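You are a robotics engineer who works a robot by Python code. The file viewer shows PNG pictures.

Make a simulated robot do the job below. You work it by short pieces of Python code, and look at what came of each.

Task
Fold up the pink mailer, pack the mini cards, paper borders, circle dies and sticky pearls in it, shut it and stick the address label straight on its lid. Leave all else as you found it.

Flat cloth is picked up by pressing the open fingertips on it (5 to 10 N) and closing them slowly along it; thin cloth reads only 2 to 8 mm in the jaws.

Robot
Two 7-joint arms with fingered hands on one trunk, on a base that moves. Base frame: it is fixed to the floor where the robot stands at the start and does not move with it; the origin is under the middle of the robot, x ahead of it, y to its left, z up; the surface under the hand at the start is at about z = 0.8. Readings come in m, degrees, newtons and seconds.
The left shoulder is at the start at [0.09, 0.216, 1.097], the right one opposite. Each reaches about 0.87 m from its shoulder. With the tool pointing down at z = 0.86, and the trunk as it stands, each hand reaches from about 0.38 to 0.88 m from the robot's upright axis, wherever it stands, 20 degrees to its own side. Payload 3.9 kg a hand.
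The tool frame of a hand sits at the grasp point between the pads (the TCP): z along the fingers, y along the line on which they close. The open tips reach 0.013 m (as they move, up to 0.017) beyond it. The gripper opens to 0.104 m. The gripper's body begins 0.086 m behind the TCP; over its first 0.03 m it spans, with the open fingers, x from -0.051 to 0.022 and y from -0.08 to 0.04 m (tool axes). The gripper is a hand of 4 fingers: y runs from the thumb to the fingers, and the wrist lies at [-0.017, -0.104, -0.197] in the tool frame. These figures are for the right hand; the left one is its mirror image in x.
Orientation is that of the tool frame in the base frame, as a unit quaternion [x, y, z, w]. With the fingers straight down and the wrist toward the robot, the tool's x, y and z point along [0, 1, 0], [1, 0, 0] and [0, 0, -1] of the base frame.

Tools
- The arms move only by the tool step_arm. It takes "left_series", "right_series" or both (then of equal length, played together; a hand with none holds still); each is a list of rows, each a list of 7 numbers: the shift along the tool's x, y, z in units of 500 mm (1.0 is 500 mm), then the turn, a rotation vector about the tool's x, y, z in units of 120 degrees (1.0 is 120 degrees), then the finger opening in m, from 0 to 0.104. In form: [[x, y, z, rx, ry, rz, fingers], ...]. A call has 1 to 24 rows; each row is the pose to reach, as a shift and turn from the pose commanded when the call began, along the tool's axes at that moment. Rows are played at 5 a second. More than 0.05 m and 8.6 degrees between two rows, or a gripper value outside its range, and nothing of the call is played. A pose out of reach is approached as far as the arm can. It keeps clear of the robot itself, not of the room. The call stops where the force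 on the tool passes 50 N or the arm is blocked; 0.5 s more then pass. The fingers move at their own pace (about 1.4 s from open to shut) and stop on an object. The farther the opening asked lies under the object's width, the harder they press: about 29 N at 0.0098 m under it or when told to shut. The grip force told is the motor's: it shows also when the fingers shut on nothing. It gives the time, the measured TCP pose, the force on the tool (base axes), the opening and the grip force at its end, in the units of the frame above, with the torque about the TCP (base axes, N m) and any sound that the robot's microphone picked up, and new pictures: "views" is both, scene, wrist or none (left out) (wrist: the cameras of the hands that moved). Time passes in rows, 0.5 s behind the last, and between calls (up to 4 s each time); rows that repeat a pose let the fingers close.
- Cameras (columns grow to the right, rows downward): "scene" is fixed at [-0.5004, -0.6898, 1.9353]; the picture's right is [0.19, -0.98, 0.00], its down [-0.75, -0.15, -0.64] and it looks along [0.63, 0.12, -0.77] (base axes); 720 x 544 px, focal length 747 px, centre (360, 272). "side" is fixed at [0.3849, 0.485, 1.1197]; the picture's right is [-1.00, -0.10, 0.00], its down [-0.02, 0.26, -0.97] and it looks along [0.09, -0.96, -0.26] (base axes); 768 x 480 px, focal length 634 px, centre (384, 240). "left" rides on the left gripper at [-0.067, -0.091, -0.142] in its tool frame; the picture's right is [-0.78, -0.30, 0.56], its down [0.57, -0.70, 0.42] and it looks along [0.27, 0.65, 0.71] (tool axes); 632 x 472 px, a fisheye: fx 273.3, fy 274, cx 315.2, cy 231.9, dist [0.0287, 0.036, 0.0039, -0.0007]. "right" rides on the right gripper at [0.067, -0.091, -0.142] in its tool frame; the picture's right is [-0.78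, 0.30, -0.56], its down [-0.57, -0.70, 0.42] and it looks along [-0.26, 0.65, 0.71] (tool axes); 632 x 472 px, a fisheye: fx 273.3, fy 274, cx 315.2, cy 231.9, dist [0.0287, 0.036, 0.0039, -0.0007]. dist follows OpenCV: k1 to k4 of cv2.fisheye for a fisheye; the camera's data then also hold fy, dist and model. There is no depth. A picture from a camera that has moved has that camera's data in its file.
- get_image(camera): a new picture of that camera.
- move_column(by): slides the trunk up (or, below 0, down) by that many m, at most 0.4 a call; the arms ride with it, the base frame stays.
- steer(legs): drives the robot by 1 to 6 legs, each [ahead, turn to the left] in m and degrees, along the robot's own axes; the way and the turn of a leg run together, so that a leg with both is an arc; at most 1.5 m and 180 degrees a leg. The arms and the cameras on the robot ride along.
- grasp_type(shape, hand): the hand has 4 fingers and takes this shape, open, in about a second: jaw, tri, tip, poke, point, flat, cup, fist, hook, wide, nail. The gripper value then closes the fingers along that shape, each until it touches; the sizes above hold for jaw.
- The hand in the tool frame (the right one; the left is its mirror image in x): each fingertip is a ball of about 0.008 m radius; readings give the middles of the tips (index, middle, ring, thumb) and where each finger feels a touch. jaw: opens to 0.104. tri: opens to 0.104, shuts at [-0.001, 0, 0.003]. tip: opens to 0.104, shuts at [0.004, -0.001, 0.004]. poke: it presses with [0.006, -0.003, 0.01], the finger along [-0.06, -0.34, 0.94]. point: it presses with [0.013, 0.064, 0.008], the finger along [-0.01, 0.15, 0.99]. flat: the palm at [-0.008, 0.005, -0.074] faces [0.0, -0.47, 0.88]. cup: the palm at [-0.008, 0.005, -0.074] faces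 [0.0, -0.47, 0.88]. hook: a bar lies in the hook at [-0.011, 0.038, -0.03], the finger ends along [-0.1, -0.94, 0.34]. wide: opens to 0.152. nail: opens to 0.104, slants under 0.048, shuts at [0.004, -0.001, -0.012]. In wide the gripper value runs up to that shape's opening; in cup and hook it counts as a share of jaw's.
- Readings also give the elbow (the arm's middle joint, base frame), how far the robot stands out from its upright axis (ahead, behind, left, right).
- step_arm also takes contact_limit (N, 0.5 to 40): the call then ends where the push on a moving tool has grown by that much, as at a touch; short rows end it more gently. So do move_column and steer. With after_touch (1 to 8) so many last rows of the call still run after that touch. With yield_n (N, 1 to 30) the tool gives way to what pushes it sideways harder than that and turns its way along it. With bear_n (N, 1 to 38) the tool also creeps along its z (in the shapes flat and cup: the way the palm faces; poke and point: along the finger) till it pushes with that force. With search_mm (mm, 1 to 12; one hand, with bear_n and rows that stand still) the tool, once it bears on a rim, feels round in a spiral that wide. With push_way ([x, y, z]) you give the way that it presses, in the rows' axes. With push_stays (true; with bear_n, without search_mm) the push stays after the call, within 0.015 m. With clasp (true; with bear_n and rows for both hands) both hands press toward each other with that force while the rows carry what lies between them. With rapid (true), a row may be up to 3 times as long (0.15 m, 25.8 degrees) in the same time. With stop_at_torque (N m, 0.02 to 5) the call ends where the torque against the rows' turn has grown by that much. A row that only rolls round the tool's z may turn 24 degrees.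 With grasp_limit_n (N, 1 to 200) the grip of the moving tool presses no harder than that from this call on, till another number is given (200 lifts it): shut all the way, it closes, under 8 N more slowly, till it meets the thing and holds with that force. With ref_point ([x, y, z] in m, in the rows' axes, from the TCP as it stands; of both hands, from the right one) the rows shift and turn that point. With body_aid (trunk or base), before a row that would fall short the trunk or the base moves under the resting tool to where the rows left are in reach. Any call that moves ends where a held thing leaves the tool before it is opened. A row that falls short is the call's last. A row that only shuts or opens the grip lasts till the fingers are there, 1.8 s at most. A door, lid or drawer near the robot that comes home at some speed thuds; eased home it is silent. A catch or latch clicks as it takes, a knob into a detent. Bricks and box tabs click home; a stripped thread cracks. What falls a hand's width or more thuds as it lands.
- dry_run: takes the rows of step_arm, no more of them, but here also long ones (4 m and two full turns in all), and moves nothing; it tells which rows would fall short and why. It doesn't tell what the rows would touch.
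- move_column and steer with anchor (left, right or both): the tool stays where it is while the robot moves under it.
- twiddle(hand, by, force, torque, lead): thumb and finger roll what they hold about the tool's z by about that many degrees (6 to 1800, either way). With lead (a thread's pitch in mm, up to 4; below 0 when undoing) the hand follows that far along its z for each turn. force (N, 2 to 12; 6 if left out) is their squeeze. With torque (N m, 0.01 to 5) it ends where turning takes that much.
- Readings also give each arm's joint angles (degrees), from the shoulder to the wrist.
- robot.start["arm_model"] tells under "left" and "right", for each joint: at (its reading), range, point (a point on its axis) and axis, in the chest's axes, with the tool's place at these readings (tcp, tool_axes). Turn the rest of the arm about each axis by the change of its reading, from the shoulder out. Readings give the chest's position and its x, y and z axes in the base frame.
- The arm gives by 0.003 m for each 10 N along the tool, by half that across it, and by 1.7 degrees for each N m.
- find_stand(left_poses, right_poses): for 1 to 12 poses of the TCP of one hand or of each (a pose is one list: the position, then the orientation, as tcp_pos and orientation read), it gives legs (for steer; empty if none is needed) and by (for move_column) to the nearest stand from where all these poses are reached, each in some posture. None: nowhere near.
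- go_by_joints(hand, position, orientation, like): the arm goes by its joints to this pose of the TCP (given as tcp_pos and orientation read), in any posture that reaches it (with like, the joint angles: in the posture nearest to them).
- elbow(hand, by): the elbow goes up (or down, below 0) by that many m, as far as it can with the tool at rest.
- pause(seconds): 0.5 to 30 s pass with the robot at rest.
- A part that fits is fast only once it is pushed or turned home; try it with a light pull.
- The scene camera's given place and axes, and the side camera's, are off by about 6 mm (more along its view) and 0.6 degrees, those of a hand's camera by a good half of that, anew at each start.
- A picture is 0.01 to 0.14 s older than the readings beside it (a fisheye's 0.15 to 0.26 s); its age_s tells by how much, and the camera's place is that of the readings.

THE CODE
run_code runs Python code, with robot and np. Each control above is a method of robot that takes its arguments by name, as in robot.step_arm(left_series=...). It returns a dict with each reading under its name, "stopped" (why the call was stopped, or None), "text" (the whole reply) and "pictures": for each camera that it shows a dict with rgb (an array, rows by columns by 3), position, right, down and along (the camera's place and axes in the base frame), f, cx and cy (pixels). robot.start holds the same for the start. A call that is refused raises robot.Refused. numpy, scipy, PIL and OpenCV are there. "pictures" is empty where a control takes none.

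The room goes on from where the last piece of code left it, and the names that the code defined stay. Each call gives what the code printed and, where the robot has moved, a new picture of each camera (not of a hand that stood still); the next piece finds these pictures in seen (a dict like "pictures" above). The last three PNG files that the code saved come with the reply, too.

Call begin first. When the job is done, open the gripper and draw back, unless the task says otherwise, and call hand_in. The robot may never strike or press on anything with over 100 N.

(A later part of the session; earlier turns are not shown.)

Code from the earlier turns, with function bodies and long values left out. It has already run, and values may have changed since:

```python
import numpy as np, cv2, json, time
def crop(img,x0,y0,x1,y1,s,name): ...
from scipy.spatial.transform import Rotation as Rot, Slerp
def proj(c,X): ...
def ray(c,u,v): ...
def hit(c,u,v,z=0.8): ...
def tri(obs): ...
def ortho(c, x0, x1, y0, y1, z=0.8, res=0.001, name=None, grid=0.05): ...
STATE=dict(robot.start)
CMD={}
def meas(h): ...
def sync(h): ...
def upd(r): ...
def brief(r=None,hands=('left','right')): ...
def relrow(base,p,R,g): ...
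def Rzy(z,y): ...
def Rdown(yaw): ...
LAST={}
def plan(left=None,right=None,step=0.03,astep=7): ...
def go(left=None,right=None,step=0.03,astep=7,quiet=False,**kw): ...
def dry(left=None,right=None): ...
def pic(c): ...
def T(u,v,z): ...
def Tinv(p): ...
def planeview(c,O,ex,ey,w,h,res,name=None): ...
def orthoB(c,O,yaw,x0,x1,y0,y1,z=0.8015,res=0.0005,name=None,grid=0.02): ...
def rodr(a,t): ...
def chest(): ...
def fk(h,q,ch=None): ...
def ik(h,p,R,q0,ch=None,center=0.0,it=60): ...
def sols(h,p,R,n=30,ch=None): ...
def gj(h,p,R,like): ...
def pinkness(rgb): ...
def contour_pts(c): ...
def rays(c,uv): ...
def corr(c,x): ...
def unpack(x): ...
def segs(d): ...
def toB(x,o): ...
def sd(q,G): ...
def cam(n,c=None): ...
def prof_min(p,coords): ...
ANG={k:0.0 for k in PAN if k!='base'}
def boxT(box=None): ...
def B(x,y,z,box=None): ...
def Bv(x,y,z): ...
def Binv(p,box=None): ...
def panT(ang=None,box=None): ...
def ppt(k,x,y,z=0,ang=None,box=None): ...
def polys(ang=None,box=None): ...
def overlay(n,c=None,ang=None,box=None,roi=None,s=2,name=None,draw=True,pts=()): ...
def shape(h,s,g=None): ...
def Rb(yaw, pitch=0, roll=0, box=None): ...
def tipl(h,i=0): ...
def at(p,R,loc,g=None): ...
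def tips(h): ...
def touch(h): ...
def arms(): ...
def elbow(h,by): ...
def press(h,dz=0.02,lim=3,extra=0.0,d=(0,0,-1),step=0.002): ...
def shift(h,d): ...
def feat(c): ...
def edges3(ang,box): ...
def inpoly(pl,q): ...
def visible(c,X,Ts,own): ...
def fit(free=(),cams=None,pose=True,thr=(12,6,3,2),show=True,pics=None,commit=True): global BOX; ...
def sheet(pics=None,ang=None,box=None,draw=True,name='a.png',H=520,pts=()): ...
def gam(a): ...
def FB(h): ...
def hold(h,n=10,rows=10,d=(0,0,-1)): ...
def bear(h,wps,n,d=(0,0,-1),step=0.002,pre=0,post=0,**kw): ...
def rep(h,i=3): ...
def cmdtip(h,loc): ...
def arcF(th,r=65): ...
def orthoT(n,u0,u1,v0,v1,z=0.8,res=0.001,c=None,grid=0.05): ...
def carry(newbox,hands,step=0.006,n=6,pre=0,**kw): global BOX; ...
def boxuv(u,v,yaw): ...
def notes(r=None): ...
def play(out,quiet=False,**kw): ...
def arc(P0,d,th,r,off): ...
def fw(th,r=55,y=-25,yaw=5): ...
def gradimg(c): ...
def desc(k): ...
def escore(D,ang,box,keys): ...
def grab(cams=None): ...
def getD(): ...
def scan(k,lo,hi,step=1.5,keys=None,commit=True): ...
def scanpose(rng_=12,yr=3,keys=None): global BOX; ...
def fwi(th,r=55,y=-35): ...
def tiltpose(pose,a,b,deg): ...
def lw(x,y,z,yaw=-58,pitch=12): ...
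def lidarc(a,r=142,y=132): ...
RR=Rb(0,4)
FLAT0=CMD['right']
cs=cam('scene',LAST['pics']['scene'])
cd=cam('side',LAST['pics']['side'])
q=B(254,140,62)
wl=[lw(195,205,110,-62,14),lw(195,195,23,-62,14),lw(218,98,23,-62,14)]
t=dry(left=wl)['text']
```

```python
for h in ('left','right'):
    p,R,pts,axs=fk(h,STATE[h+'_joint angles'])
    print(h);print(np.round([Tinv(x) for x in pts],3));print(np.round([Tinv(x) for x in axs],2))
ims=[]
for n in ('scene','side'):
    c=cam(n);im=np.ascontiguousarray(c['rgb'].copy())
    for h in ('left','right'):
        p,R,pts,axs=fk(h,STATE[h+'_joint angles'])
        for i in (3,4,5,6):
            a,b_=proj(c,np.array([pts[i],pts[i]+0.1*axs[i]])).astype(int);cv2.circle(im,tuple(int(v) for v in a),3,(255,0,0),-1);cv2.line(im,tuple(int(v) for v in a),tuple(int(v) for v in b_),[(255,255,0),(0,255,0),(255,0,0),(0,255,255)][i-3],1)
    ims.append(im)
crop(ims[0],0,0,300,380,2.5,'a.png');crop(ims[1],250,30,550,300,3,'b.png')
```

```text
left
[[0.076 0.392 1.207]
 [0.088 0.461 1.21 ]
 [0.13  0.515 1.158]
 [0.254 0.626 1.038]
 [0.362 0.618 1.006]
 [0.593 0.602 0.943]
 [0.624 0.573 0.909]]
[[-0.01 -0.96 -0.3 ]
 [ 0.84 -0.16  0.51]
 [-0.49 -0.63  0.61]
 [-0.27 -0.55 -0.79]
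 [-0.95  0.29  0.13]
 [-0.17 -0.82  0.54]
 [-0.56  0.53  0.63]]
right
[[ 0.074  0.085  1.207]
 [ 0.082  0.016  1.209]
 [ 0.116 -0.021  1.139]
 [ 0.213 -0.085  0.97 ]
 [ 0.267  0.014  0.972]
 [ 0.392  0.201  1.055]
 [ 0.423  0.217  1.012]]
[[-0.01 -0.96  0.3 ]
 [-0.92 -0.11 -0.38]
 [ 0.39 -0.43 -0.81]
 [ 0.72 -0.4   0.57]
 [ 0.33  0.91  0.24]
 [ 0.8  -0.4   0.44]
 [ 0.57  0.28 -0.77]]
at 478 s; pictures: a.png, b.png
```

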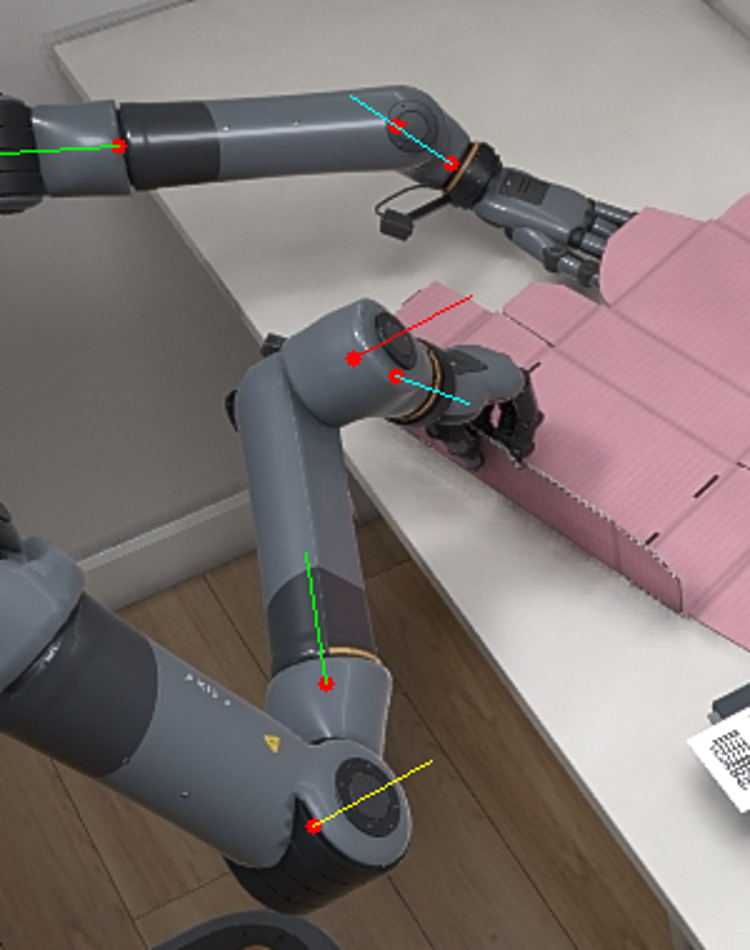

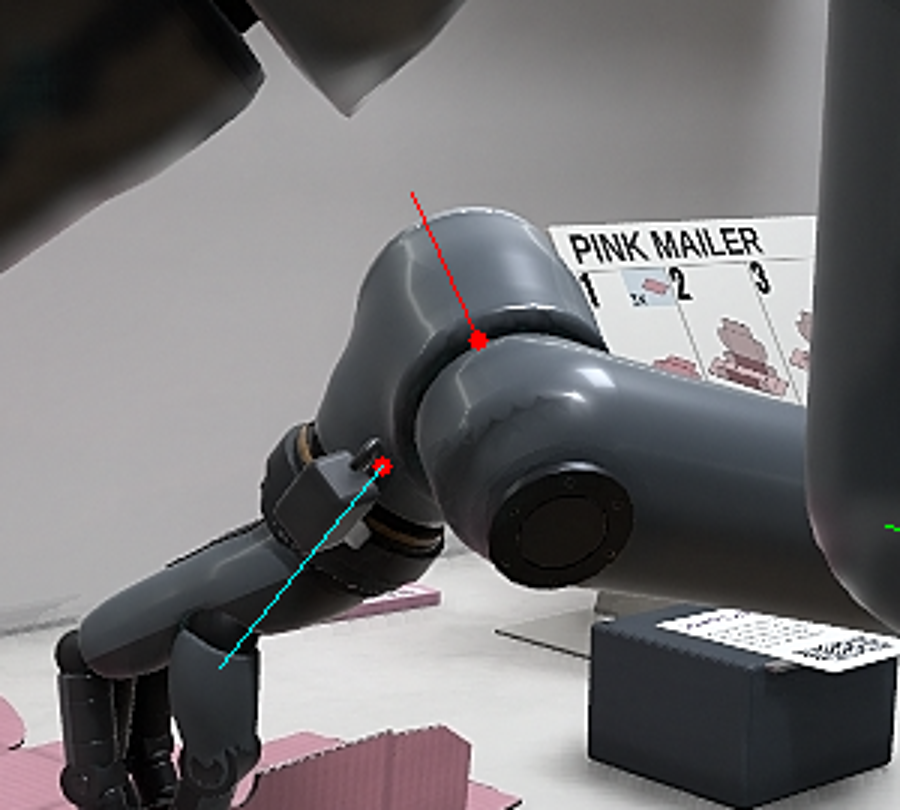

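```python
def armlow(h,q=None):
    p,R,pts,axs=fk(h,q if q is not None else STATE[h+'_joint angles']);s=1 if h=='left' else -1
    a=s*axs[5];w=pts[5]
    return round(min((w-0.03*a)[2]-0.045,(w+0.09*a)[2]-0.042,pts[6][2]-0.042,pts[4][2]-0.05)-0.8,3)
go(left=lw(218,98,39,-62,25),step=0.004,astep=2,quiet=True);rep('left',0);print(armlow('left'),armlow('right'))
go(right=[tiltpose(FLAT0,(66,-243,0),(330,-87,0),d) for d in (2.5,)],step=0.003);rep('left',0)
go(right=[(None,None,g) for g in (0.003,0.006,0.01,0.015,0.02,0.03,0.04)],quiet=True);rep('left',0);print(touch('right'))
```

```text
left tip [218.5  99.7  42.4] F [-0.5  1.   0.2] touch [[200.9, 133.1, 67.9], None, None, None] open 0.0961 
0.042 0.122
right p [ 0.5346 -0.1434  0.8538] F [0.0, -0.4, 0.0] T [-0.01, -0.05, -0.05] open 0.0001 gf 21.7
left tip [218.3  99.3  36.3] F [0.1 0.  0.4] touch [[193.4, 150.3, 61.6], None, None, None] open 0.0 
left tip [219.8  97.9  39.5] F [-0.1  0.4  0.2] touch [[194.1, 149.3, 64.4], None, None, None] open 0.0 
None
at 485 s; pictures: scene, right, left, side
```

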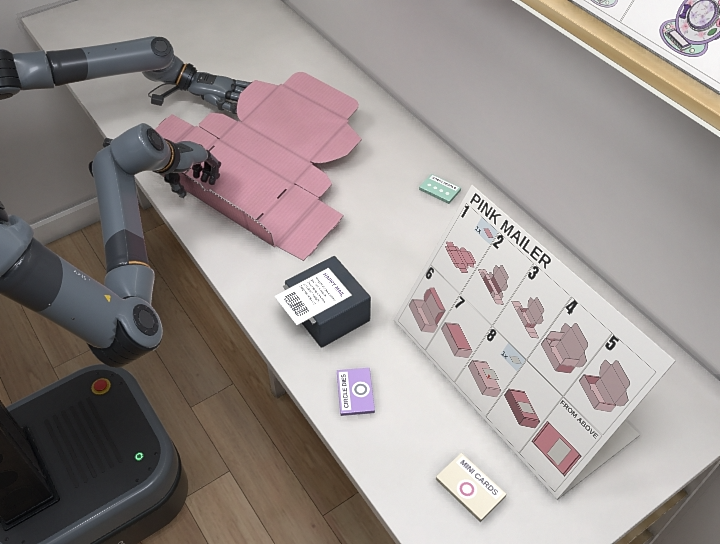

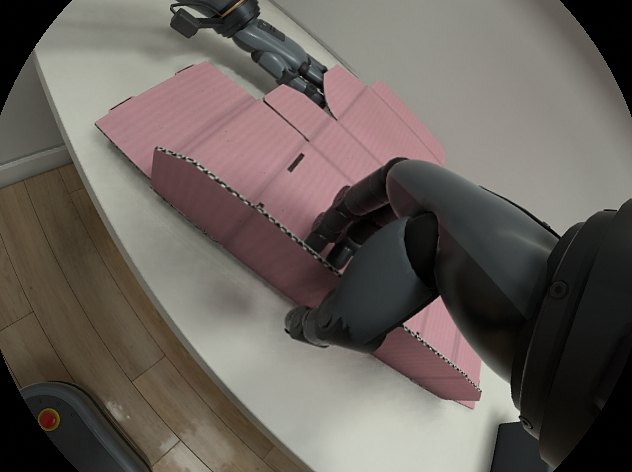

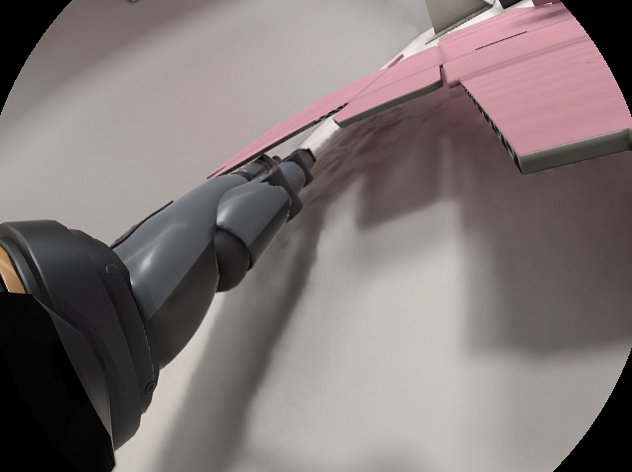

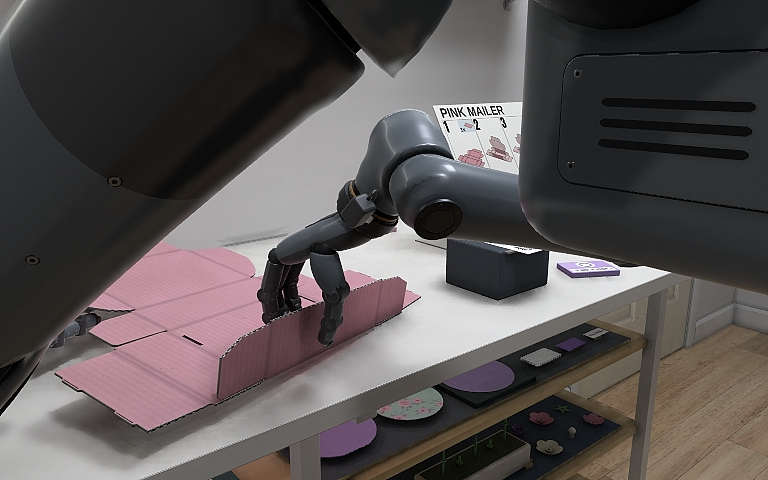

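```python
RR=Rb(0,3)
go(right=[(CMD['right'][0]+[0,0,0.055],None,0.04),(B(-8,50,105),RR,0.004),(B(-8,50,55),RR,0.004)],step=0.015,quiet=True);rep('left',0)
go(right=(B(-8,50,17),RR,0.004),step=0.005,quiet=True);rep('right',0)
hold('right',14,rows=12);rep('left',0)
ANG.update(B=17,lid=10,wL=10)
grab();scanpose(9,2,keys=['base','F','eFL','eFR','SL','SR','IL','IR']);scan('B',5,35,1);scan('lid',0,25,1);fit(['F','B','lid','wL'],thr=(6,4,3,2),pics=LAST['pics'])
```

```text
left tip [218.   99.5  39.7] F [0.3 0.3 0.4] touch [[193.9, 148.2, 66.1], None, None, None] open 0.0961 
right tip [ 3.8 57.7 16.8] F [ 1.8 -1.7  5.8] touch [[3.9, 62.5, 7.9], None, None, [-20.1, 54.1, 6.8]] open 0.0051 
hold right [ 0.  -1.2 12.6] [ 3.5 59.  13. ] [None, None, None, [-18.6, 55.7, 2.2]] None
left tip [217.2  98.8  38.4] F [-0.2  1.1 -2.5] touch [None, None, None, [172.9, 123.8, 48.3]] open 0.0 
scanpose d [-1.4 -2.6 -0.7] score [370, 371, 372, 372] u,v [0.5697 0.2506] yaw -26.4
scan B [(16.0, 234.5)] median 136.2
scan lid [(10.0, 152.3), (25.0, 78.8)] median 92.1
fit rms 0.78 inl [(566, 700), (479, 700), (162, 700), (416, 700)] box u,v [0.5686 0.2509] yaw -26.6 d [-0.6  1.  -0.2] {'F': (91.7, 0.1), 'B': (20.6, 0.1), 'lid': (3.6, 0.2), 'wL': (16.0, 0.2)}
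at 493 s; pictures: scene, right, side, a.png
```

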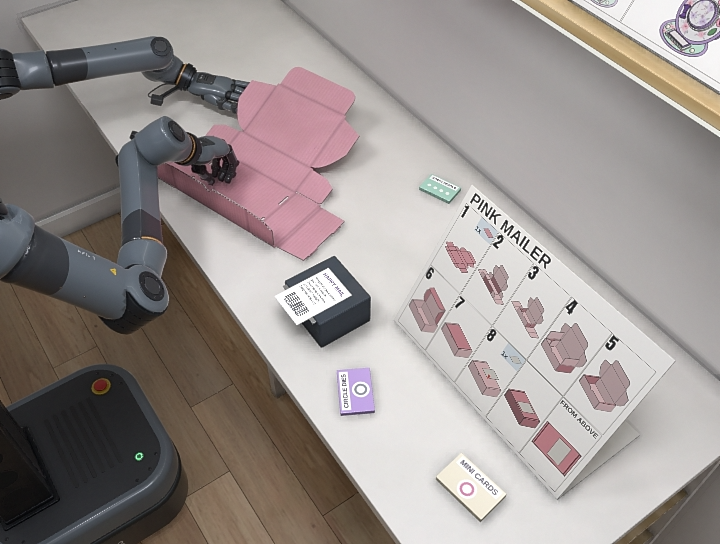

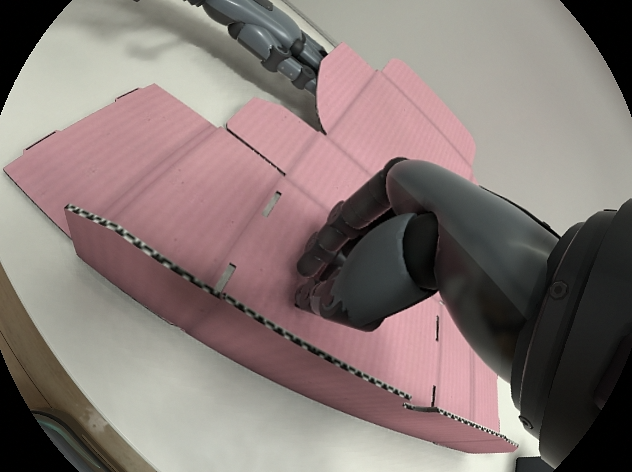

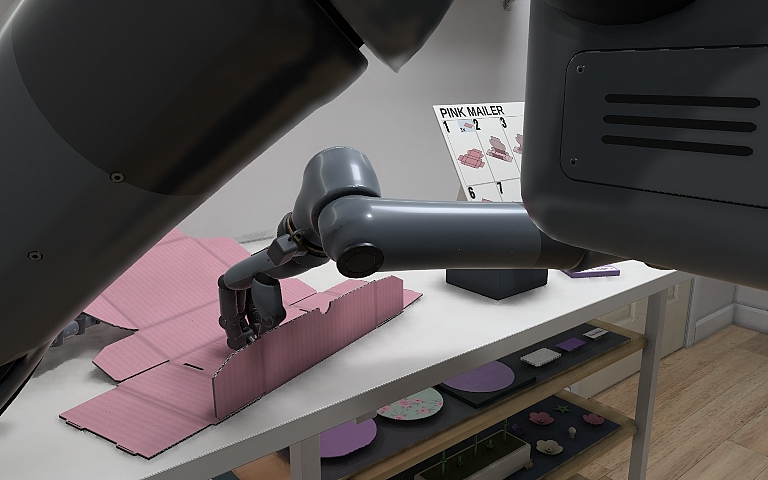

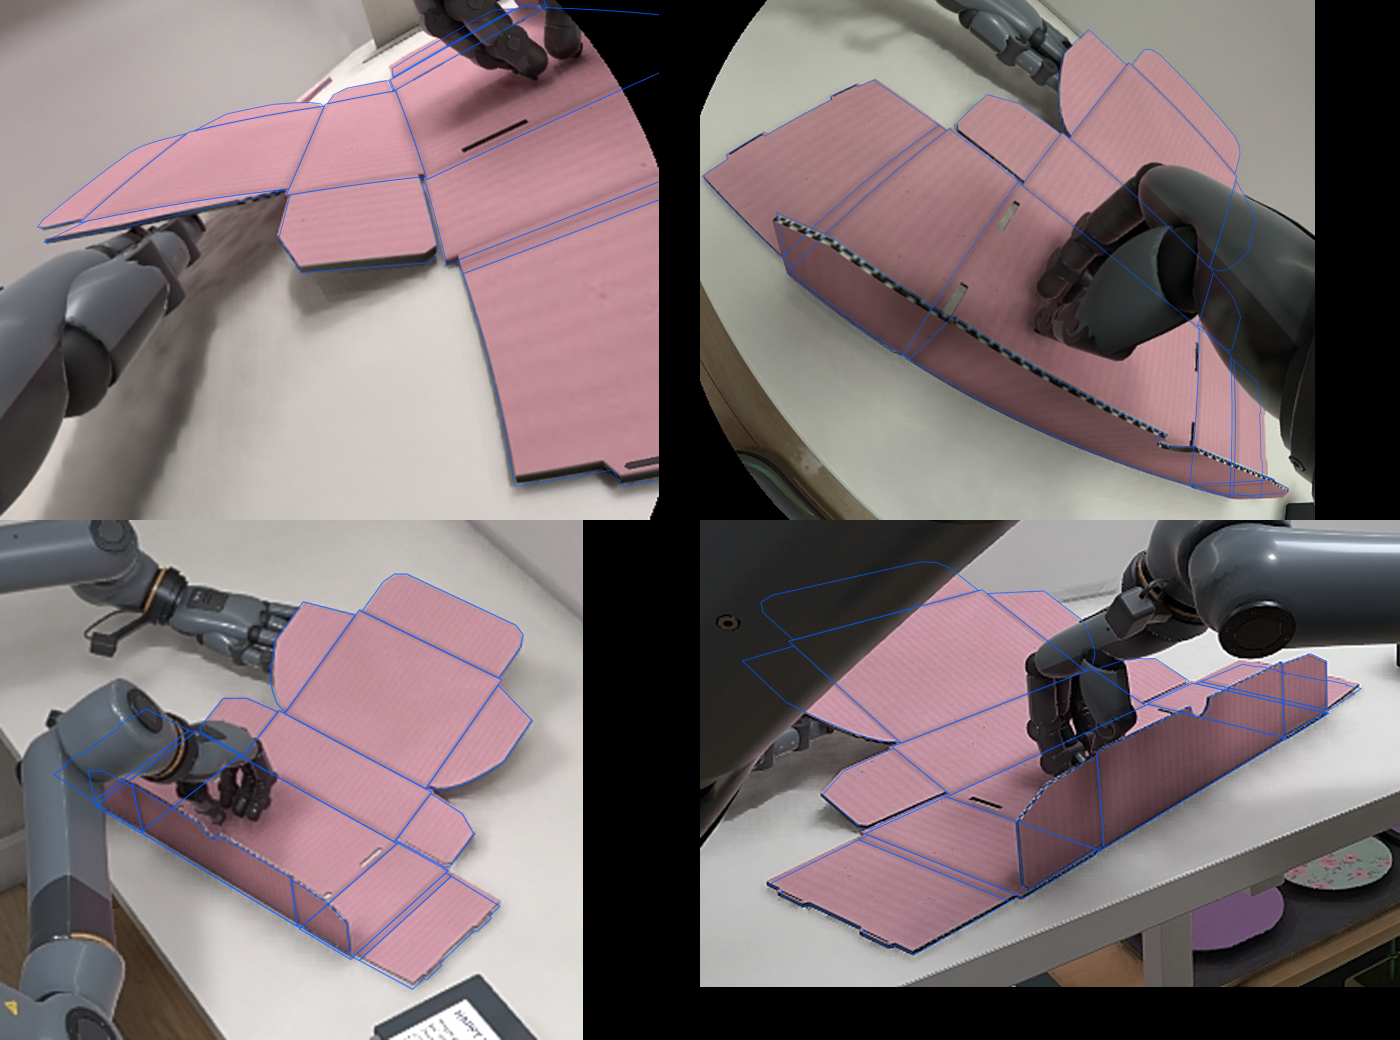

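```python
LT=np.array([-0.0415,0.056,-0.047])
print(tips('left'))
def lidarc(a,r=115,y=108):
    return at(B(*arc((72,y,1),(1,0),a,r,9)),Rb(np.interp(a,[30,110],[-62,-75]),np.interp(a,[30,110],[25,20])),LT)
print(dry(left=[lidarc(a) for a in (28,40,60,80,100,120,128)])['text'][:200])
for seg in ((27,35,45),(55,65),(75,85,92)):
    go(left=[lidarc(a) for a in seg],step=0.008,quiet=True);rep('left');print(armlow('left'))
ANG.update(B=84,lid=10,wL=8)
grab();scan('B',60,100,1.5,keys=['B','eBL','eBR']);scan('lid',-10,30,1);fit(['B','lid','wL'],thr=(6,4,3,2),pics=LAST['pics'])
```

```text
[[216.6 104.8  38.4]
 [245.4 110.4  28.3]
 [266.5 130.4  38.5]
 [175.1 133.3  42.4]]
every row is in reach
left fingertips at the last pose, as now bent (base frame): [[0.654, -0.174, 0.888], [0.68, -0.187, 0.878], [0.709, -0.186, 0.888], [0.641, -0.126, 0.896]]
left tip [162.3 110.7  74.9] F [ 1.2  1.9 -2.3] touch [None, None, None, [153.1, 107.6, 78.5]] open 0.0 
0.078
left tip [129.4 109.   98.7] F [ 0.8  1.5 -1.4] touch [None, None, None, [120.1, 108.2, 103.3]] open 0.0 
0.106
left tip [ 80.3 108.9 114.4] F [ 1.6  0.4 -0.9] touch [None, None, None, [71.7, 107.7, 116.1]] open 0.0 
0.126
scan B [(90.0, 111.6), (60.0, 73.0)] median 82.7
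scan lid [(5.0, 177.6), (29.0, 73.0)] median 90.6
fit rms 0.88 inl [(327, 700), (326, 700), (138, 700), (482, 700)] box u,v [0.567  0.2501] yaw -27.7 d [-1.7  0.6 -1.1] {'B': (88.6, 0.1), 'lid': (5.7, 0.2), 'wL': (9.7, 0.4)}
at 500 s; pictures: scene, left, side, a.png
```

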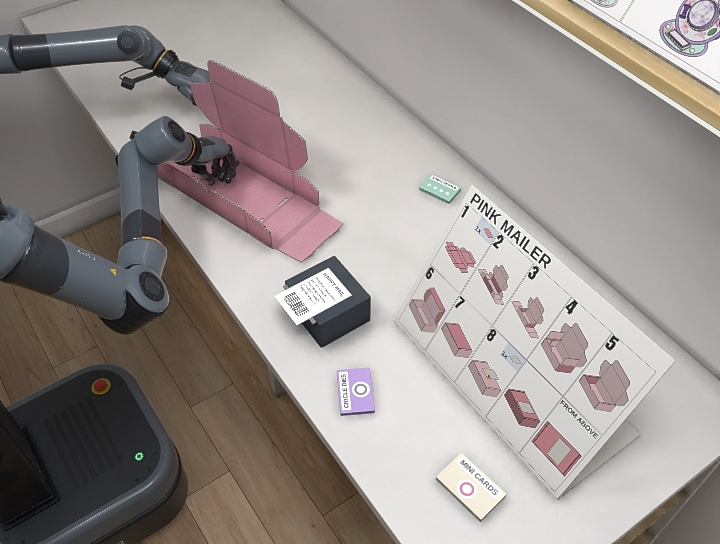

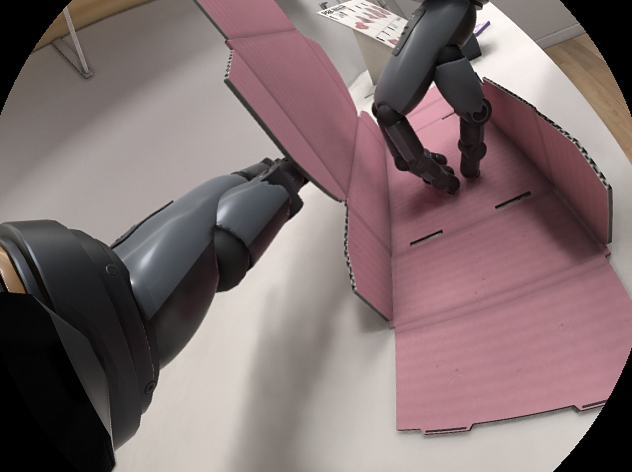

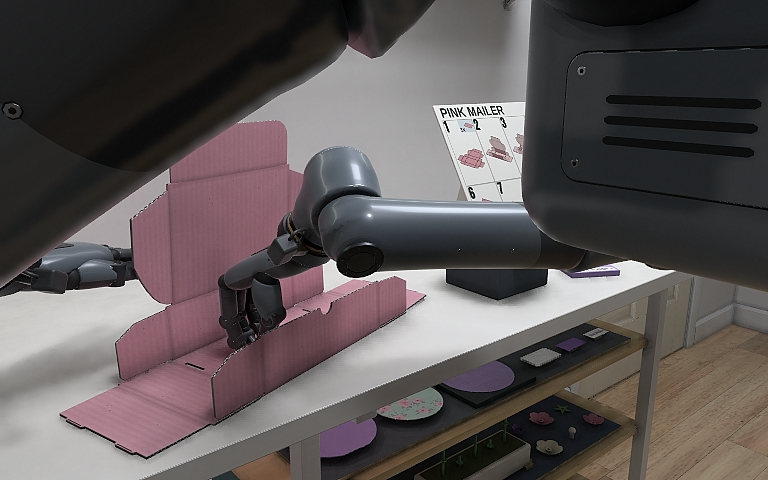

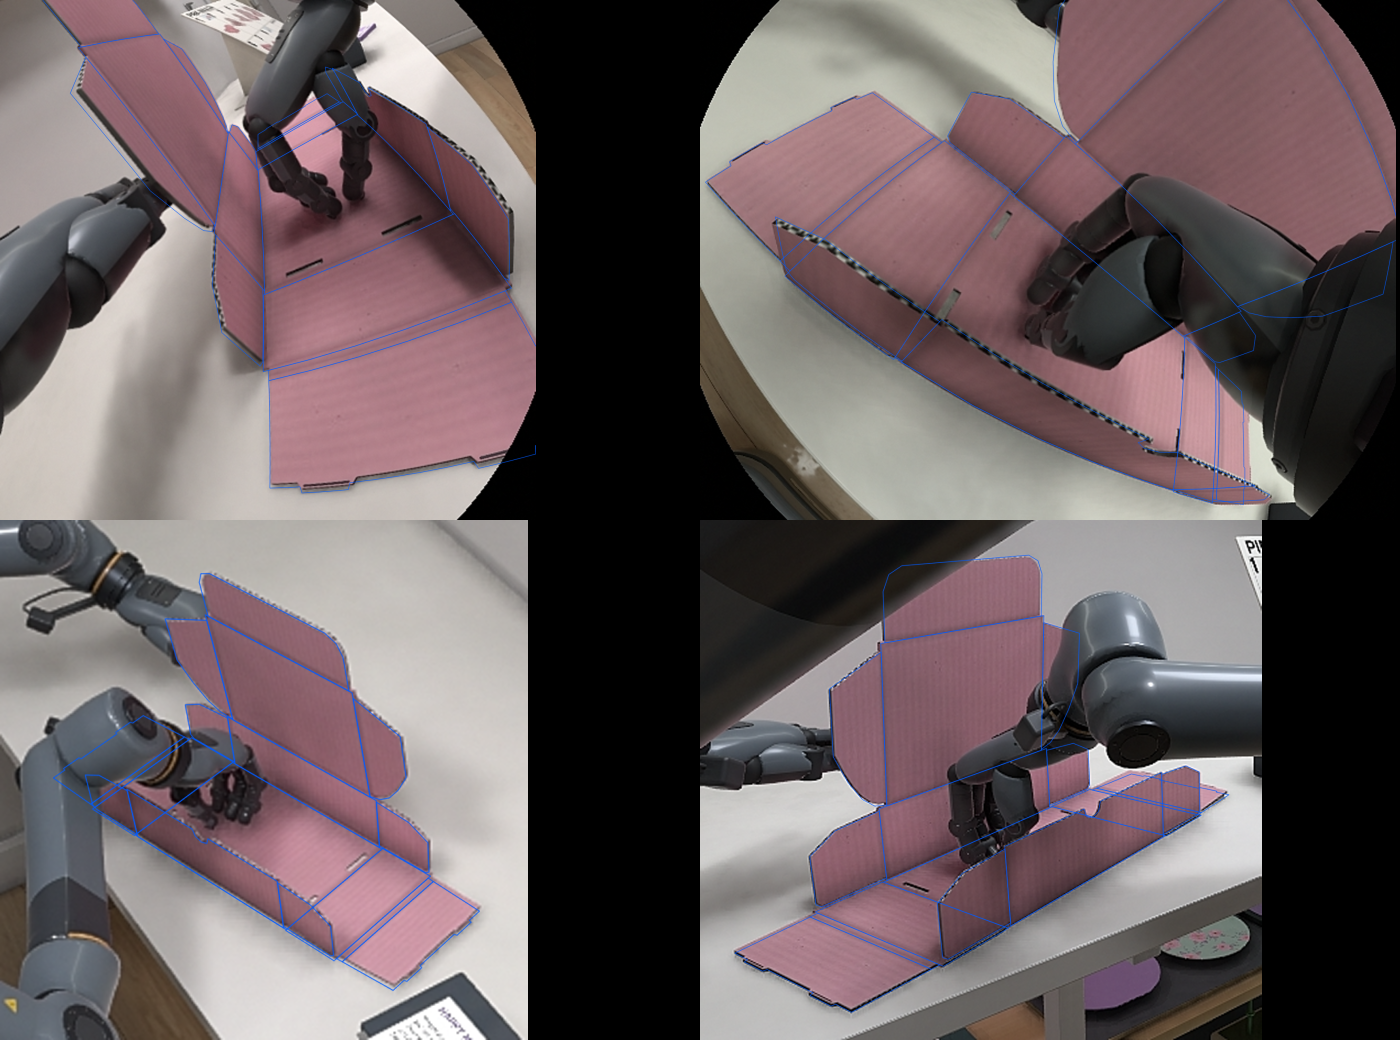

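```python
go(left=[lidarc(a) for a in (80,68,56)],step=0.008,quiet=True);rep('left')
RR=Rb(0,6)
go(right=[shift('right',[0,0,0.02]),(B(-20,50,95),RR,0.004),(B(-72,55,95),RR,0.04)],step=0.015,quiet=True)
grab();scan('B',50,80,1.5,keys=['B','eBL','eBR']);scan('lid',-10,15,1);ANG['wL']=0;fit(['B','lid','wL','F'],thr=(6,4,3,2),pics=LAST['pics'],show=False)
RR=Rb(0,6)
go(right=[(B(-72,55,90),RR,0.04),(B(-72,55,40),RR,0.04)],step=0.015,quiet=True)
go(right=[(None,None,0.0)]*4,grasp_limit_n=22,quiet=True);print(touch('right'))
hold('right',7)
for seg in ((65,80,95,105),(112,119)):
    go(left=[lidarc(a) for a in seg],step=0.008,quiet=True);rep('left')
ANG.update(B=115,lid=6,wL=8)
grab();scanpose(6,2,keys=['base','F','eFL','eFR','SL','SR','IL','IR']);scan('B',95,130,1.5,keys=['B','eBL','eBR']);scan('lid',-10,30,1);fit(['B','lid','wL','F'],thr=(4,3,2),pics=LAST['pics'])
```

```text
left tip [147.4 110.3  89.4] F [ 0.1  0.7 -0.1] touch None open 0.0 
scan B [(66.5, 81.1), (56.0, 77.5)] median 76.5
scan lid [(-10.0, 70.0), (-5.0, 61.6), (8.0, 46.5)] median 46.5
fit rms 0.97 inl [(391, 700), (392, 700), (145, 700), (390, 700)] box u,v [0.5648 0.2473] yaw -25.6 d [-3.5 -0.5  2.1] {'B': (55.6, 0.3), 'lid': (5.1, 0.4), 'wL': (-0.1, 0.4), 'F': (91.0, 0.2)}
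[[-72.5, 63.3, 37.2], [-74.1, 45.4, 36.8], [-74.3, 25.6, 40.7], [-75.9, 56.3, 38.1]]
hold right [-0.9 -0.7  6.3] [-67.1  61.3  35.8] [[-73.2, 61.4, 35.0], [-73.1, 42.8, 34.9], [-74.5, 24.2, 39.4], [-75.5, 54.4, 34.9]] None
left tip [ 54.  106.2 114.9] F [2.  1.6 0.5] touch [None, None, None, [44.6, 108.1, 107.6]] open 0.0 
left tip [ 26.7 107.9 107.4] F [ 1.7 -0.1  0.9] touch [None, None, None, [20.0, 101.7, 99.0]] open 0.0 
scanpose d [-8.4 -1.2 -2.5] score [337, 337, 337, 335] u,v [0.5597 0.2405] yaw -28.1
scan B [(108.5, 72.2), (117.5, 62.9), (126.5, 52.9)] median 61.7
scan lid [(21.0, 135.5), (30.0, 81.8), (-4.0, 67.1)] median 69.0
fit rms 0.72 inl [(209, 700), (239, 700), (62, 700), (223, 700)] box u,v [0.5606 0.2424] yaw -27.6 d [2.  0.7 0.5] {'B': (111.5, 0.3), 'lid': (16.8, 0.5), 'wL': (-3.5, 0.3), 'F': (89.0, 0.1)}
at 517 s; pictures: scene, right, left, side, a.png
```

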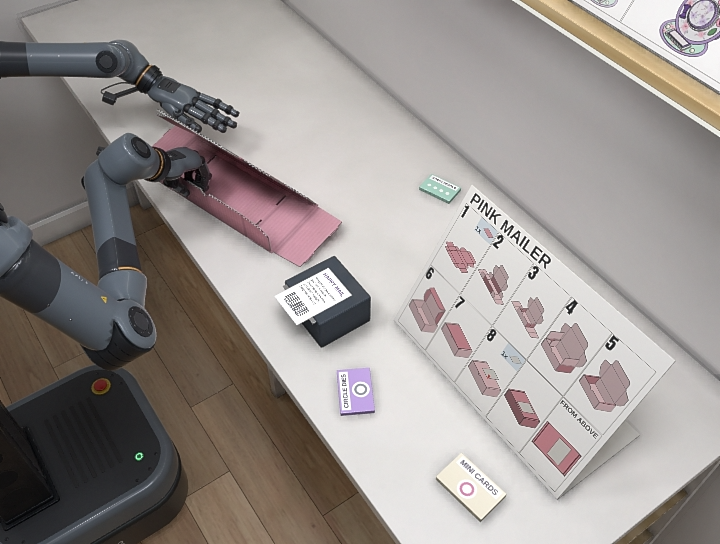

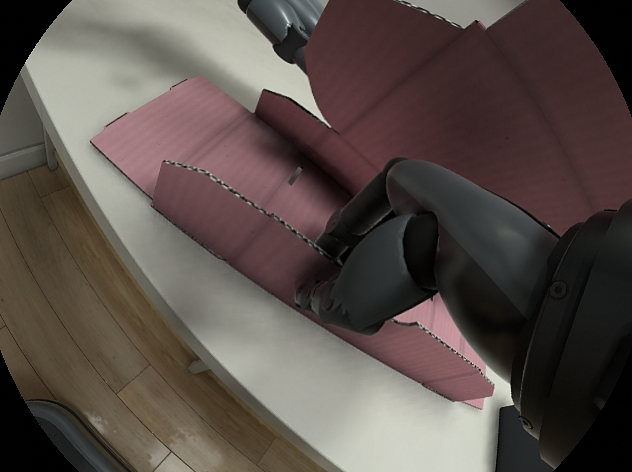

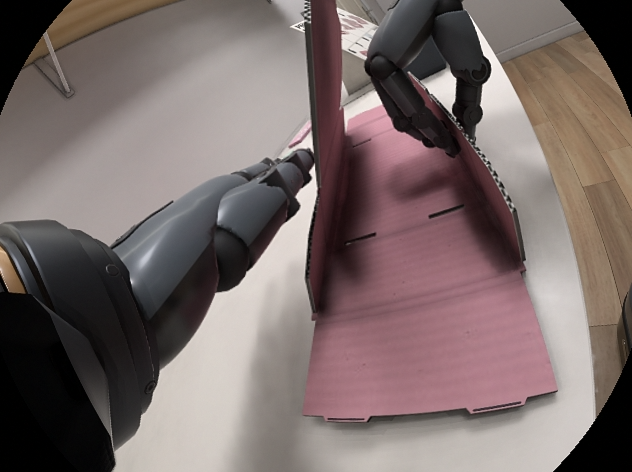

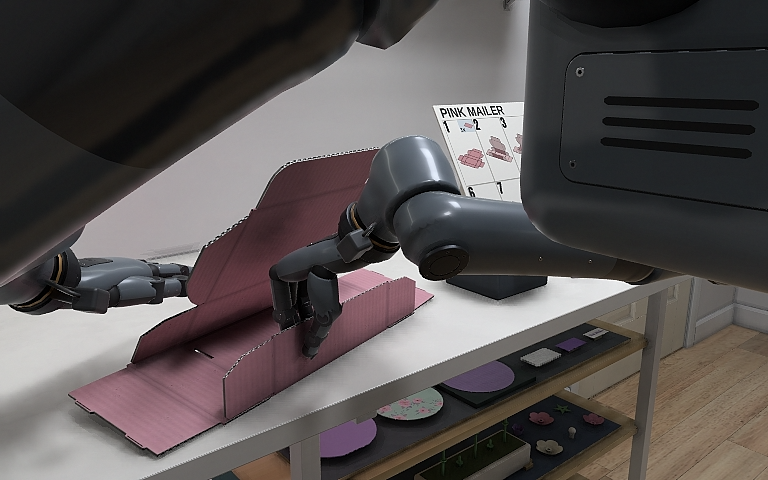

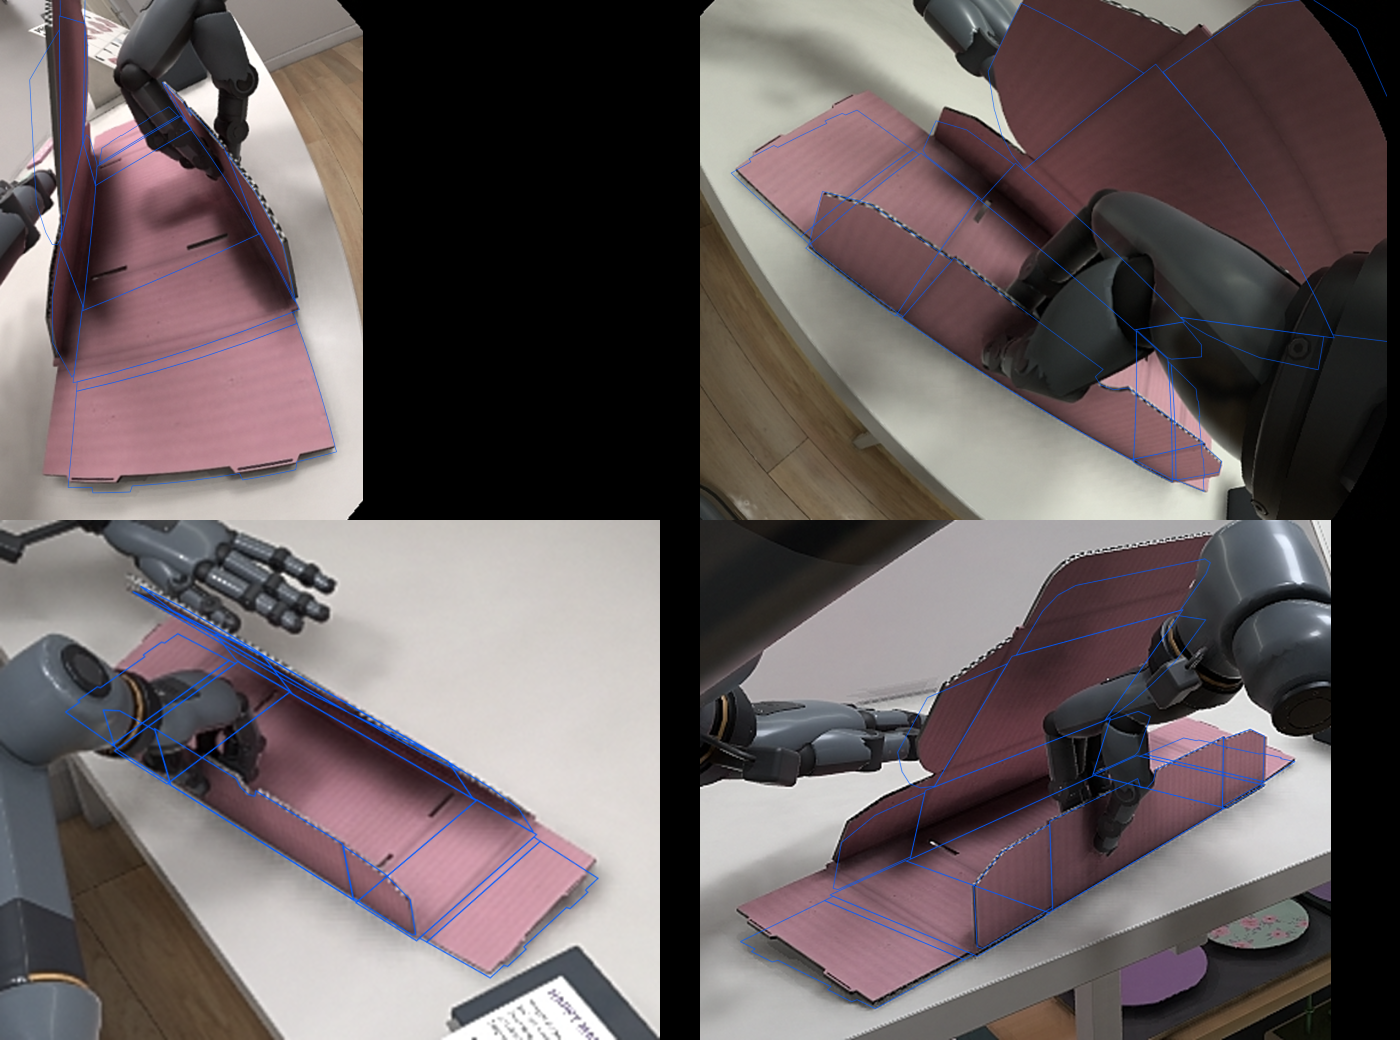

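```python
go(left=[lidarc(a) for a in (110,95,80,70)],step=0.008,quiet=True);rep('left')
ANG.update(B=85,lid=0,wL=0,F=90)
BASEK=['base','F','eFL','eFR','SL','SR','IL','IR']
grab();scanpose(6,2,keys=BASEK);scan('B',65,105,1);fit(['B','lid','wL','F'],thr=(4,3,2),pics=LAST['pics'])
```

```text
left tip [120.8 109.2 108.4] F [-0.4 -0.2  0. ] touch None open 0.0 
scanpose d [-0.4 -0.9 -0.6] score [425, 425, 425, 425] u,v [0.561  0.2415] yaw -28.2
scan B [(73.0, 309.9), (105.0, 102.6)] median 141.8
fit rms 0.89 inl [(562, 700), (476, 700), (175, 700), (424, 700)] box u,v [0.5622 0.2417] yaw -27.9 d [ 1.  -0.7  0.3] {'B': (73.8, 0.2), 'lid': (-0.5, 0.3), 'wL': (6.7, 0.3), 'F': (88.0, 0.1)}
at 521 s; pictures: scene, left, side, a.png
```

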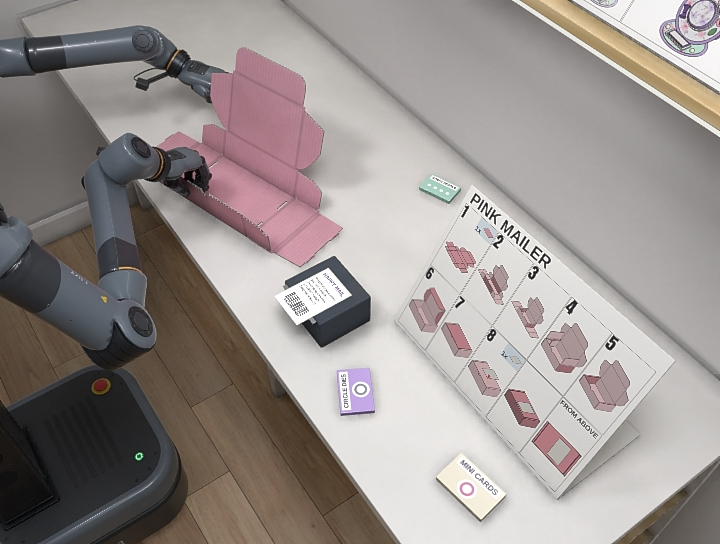

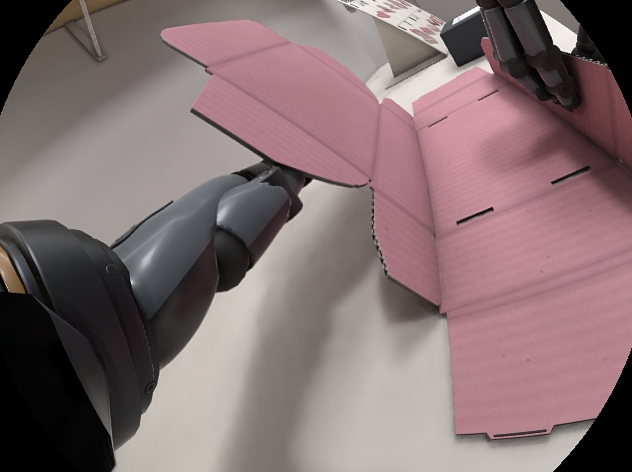

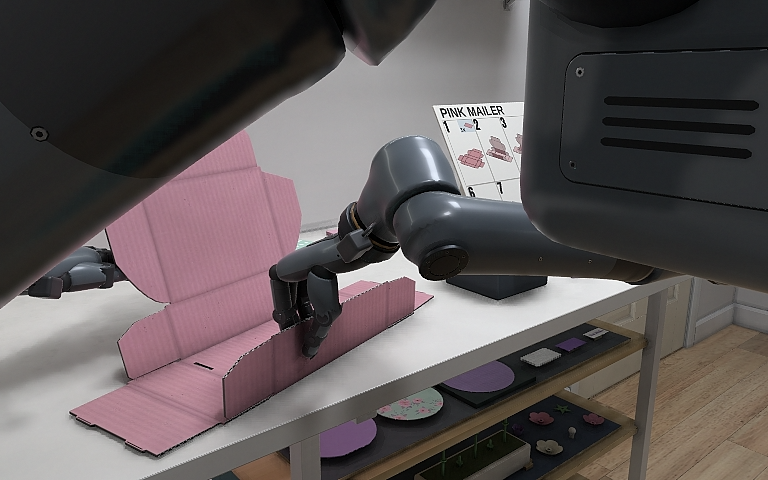

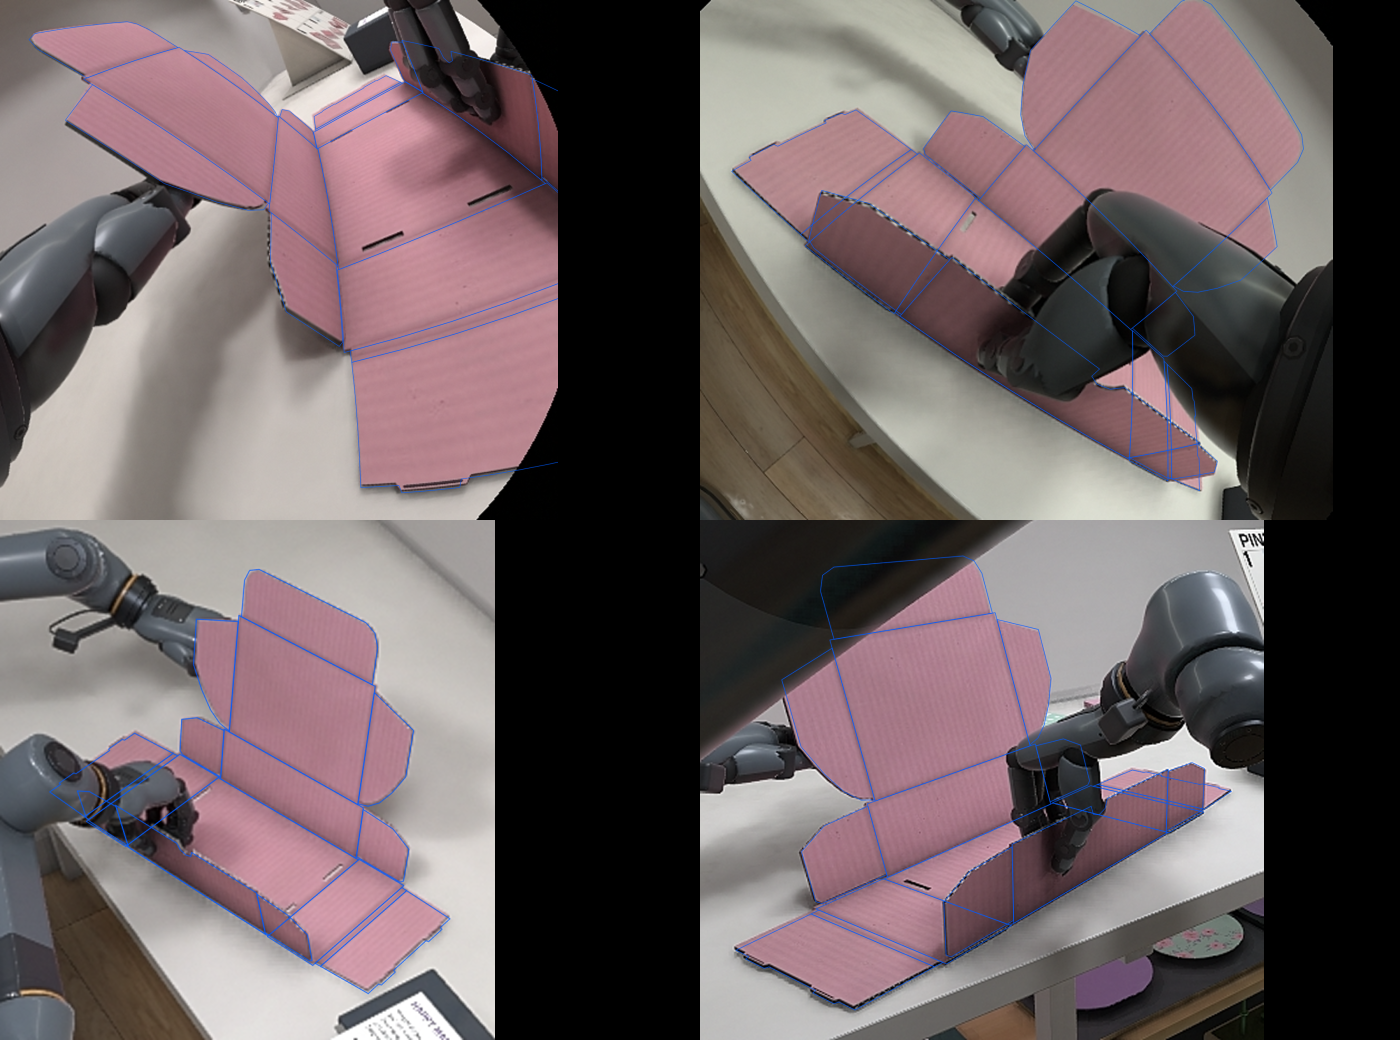

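```python
def bw(a,r=54,y=82): return at(B(*arc((72,y,1),(1,0),a,r,9.5)),Rb(-80,18),LT)
print(dry(left=[bw(a) for a in (50,80,100,120)])['text'][:200])
go(left=[at(B(140,100,80),Rb(-75,20),LT),bw(52,62)],step=0.012,quiet=True);rep('left');print(armlow('left'),tips('left'))
for seg in ((62,75,90,100),(110,120,120)):
    go(left=[bw(a) for a in seg],step=0.005,quiet=True);rep('left');rep('right')
ANG.update(B=115)
grab();scanpose(6,2,keys=BASEK);scan('B',95,130,1);fit(['B','lid','F'],thr=(4,3,2),pics=LAST['pics'])
```

```text
every row is in reach
left fingertips at the last pose, as now bent (base frame): [[0.666, -0.224, 0.843], [0.69, -0.239, 0.832], [0.719, -0.242, 0.843], [0.657, -0.173, 0.852]]
left tip [118.3  81.9  42.7] F [-0.2  0.1  0.2] touch None open 0.0 
0.062 [[149.1  42.   33. ]
 [178.7  37.8  26.6]
 [204.5  50.1  32.6]
 [118.3  81.9  42.7]]
left tip [73.6 80.3 56.7] F [2.8 0.7 0. ] touch [None, None, None, [65.6, 80.4, 54.1]] open 0.0 
right tip [-78.5  56.5  35.1] F [-1.3 -1.2  8.4] touch [[-70.3, 63.8, 35.8], [-70.2, 45.5, 35.6], [-70.7, 27.6, 39.5], [-73.3, 56.5, 35.5]] open 0.0 
left tip [56.6 81.3 53.3] F [3.6 0.4 0.3] touch [None, None, None, [49.2, 75.1, 46.3]] open 0.0 
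right tip [-78.8  56.8  34.9] F [-1.5 -2.4  6.9] touch [[-70.5, 64.6, 35.4], [-70.2, 46.0, 35.1], [-70.4, 27.4, 39.1], [-74.3, 56.6, 34.8]] open 0.0 
scanpose d [-0.7  1.1 -0.1] score [336, 336, 336, 336] u,v [0.561 0.242] yaw -28.0
scan B [(121.0, 241.4), (101.0, 93.1)] median 123.5
fit rms 0.93 inl [(183, 700), (336, 700), (99, 700), (318, 700)] box u,v [0.5614 0.2416] yaw -28.1 d [ 0.  -0.5 -0.1] {'B': (120.0, 0.2), 'lid': (1.2, 0.3), 'F': (87.9, 0.1)}
at 527 s; pictures: scene, left, side, a.png
```

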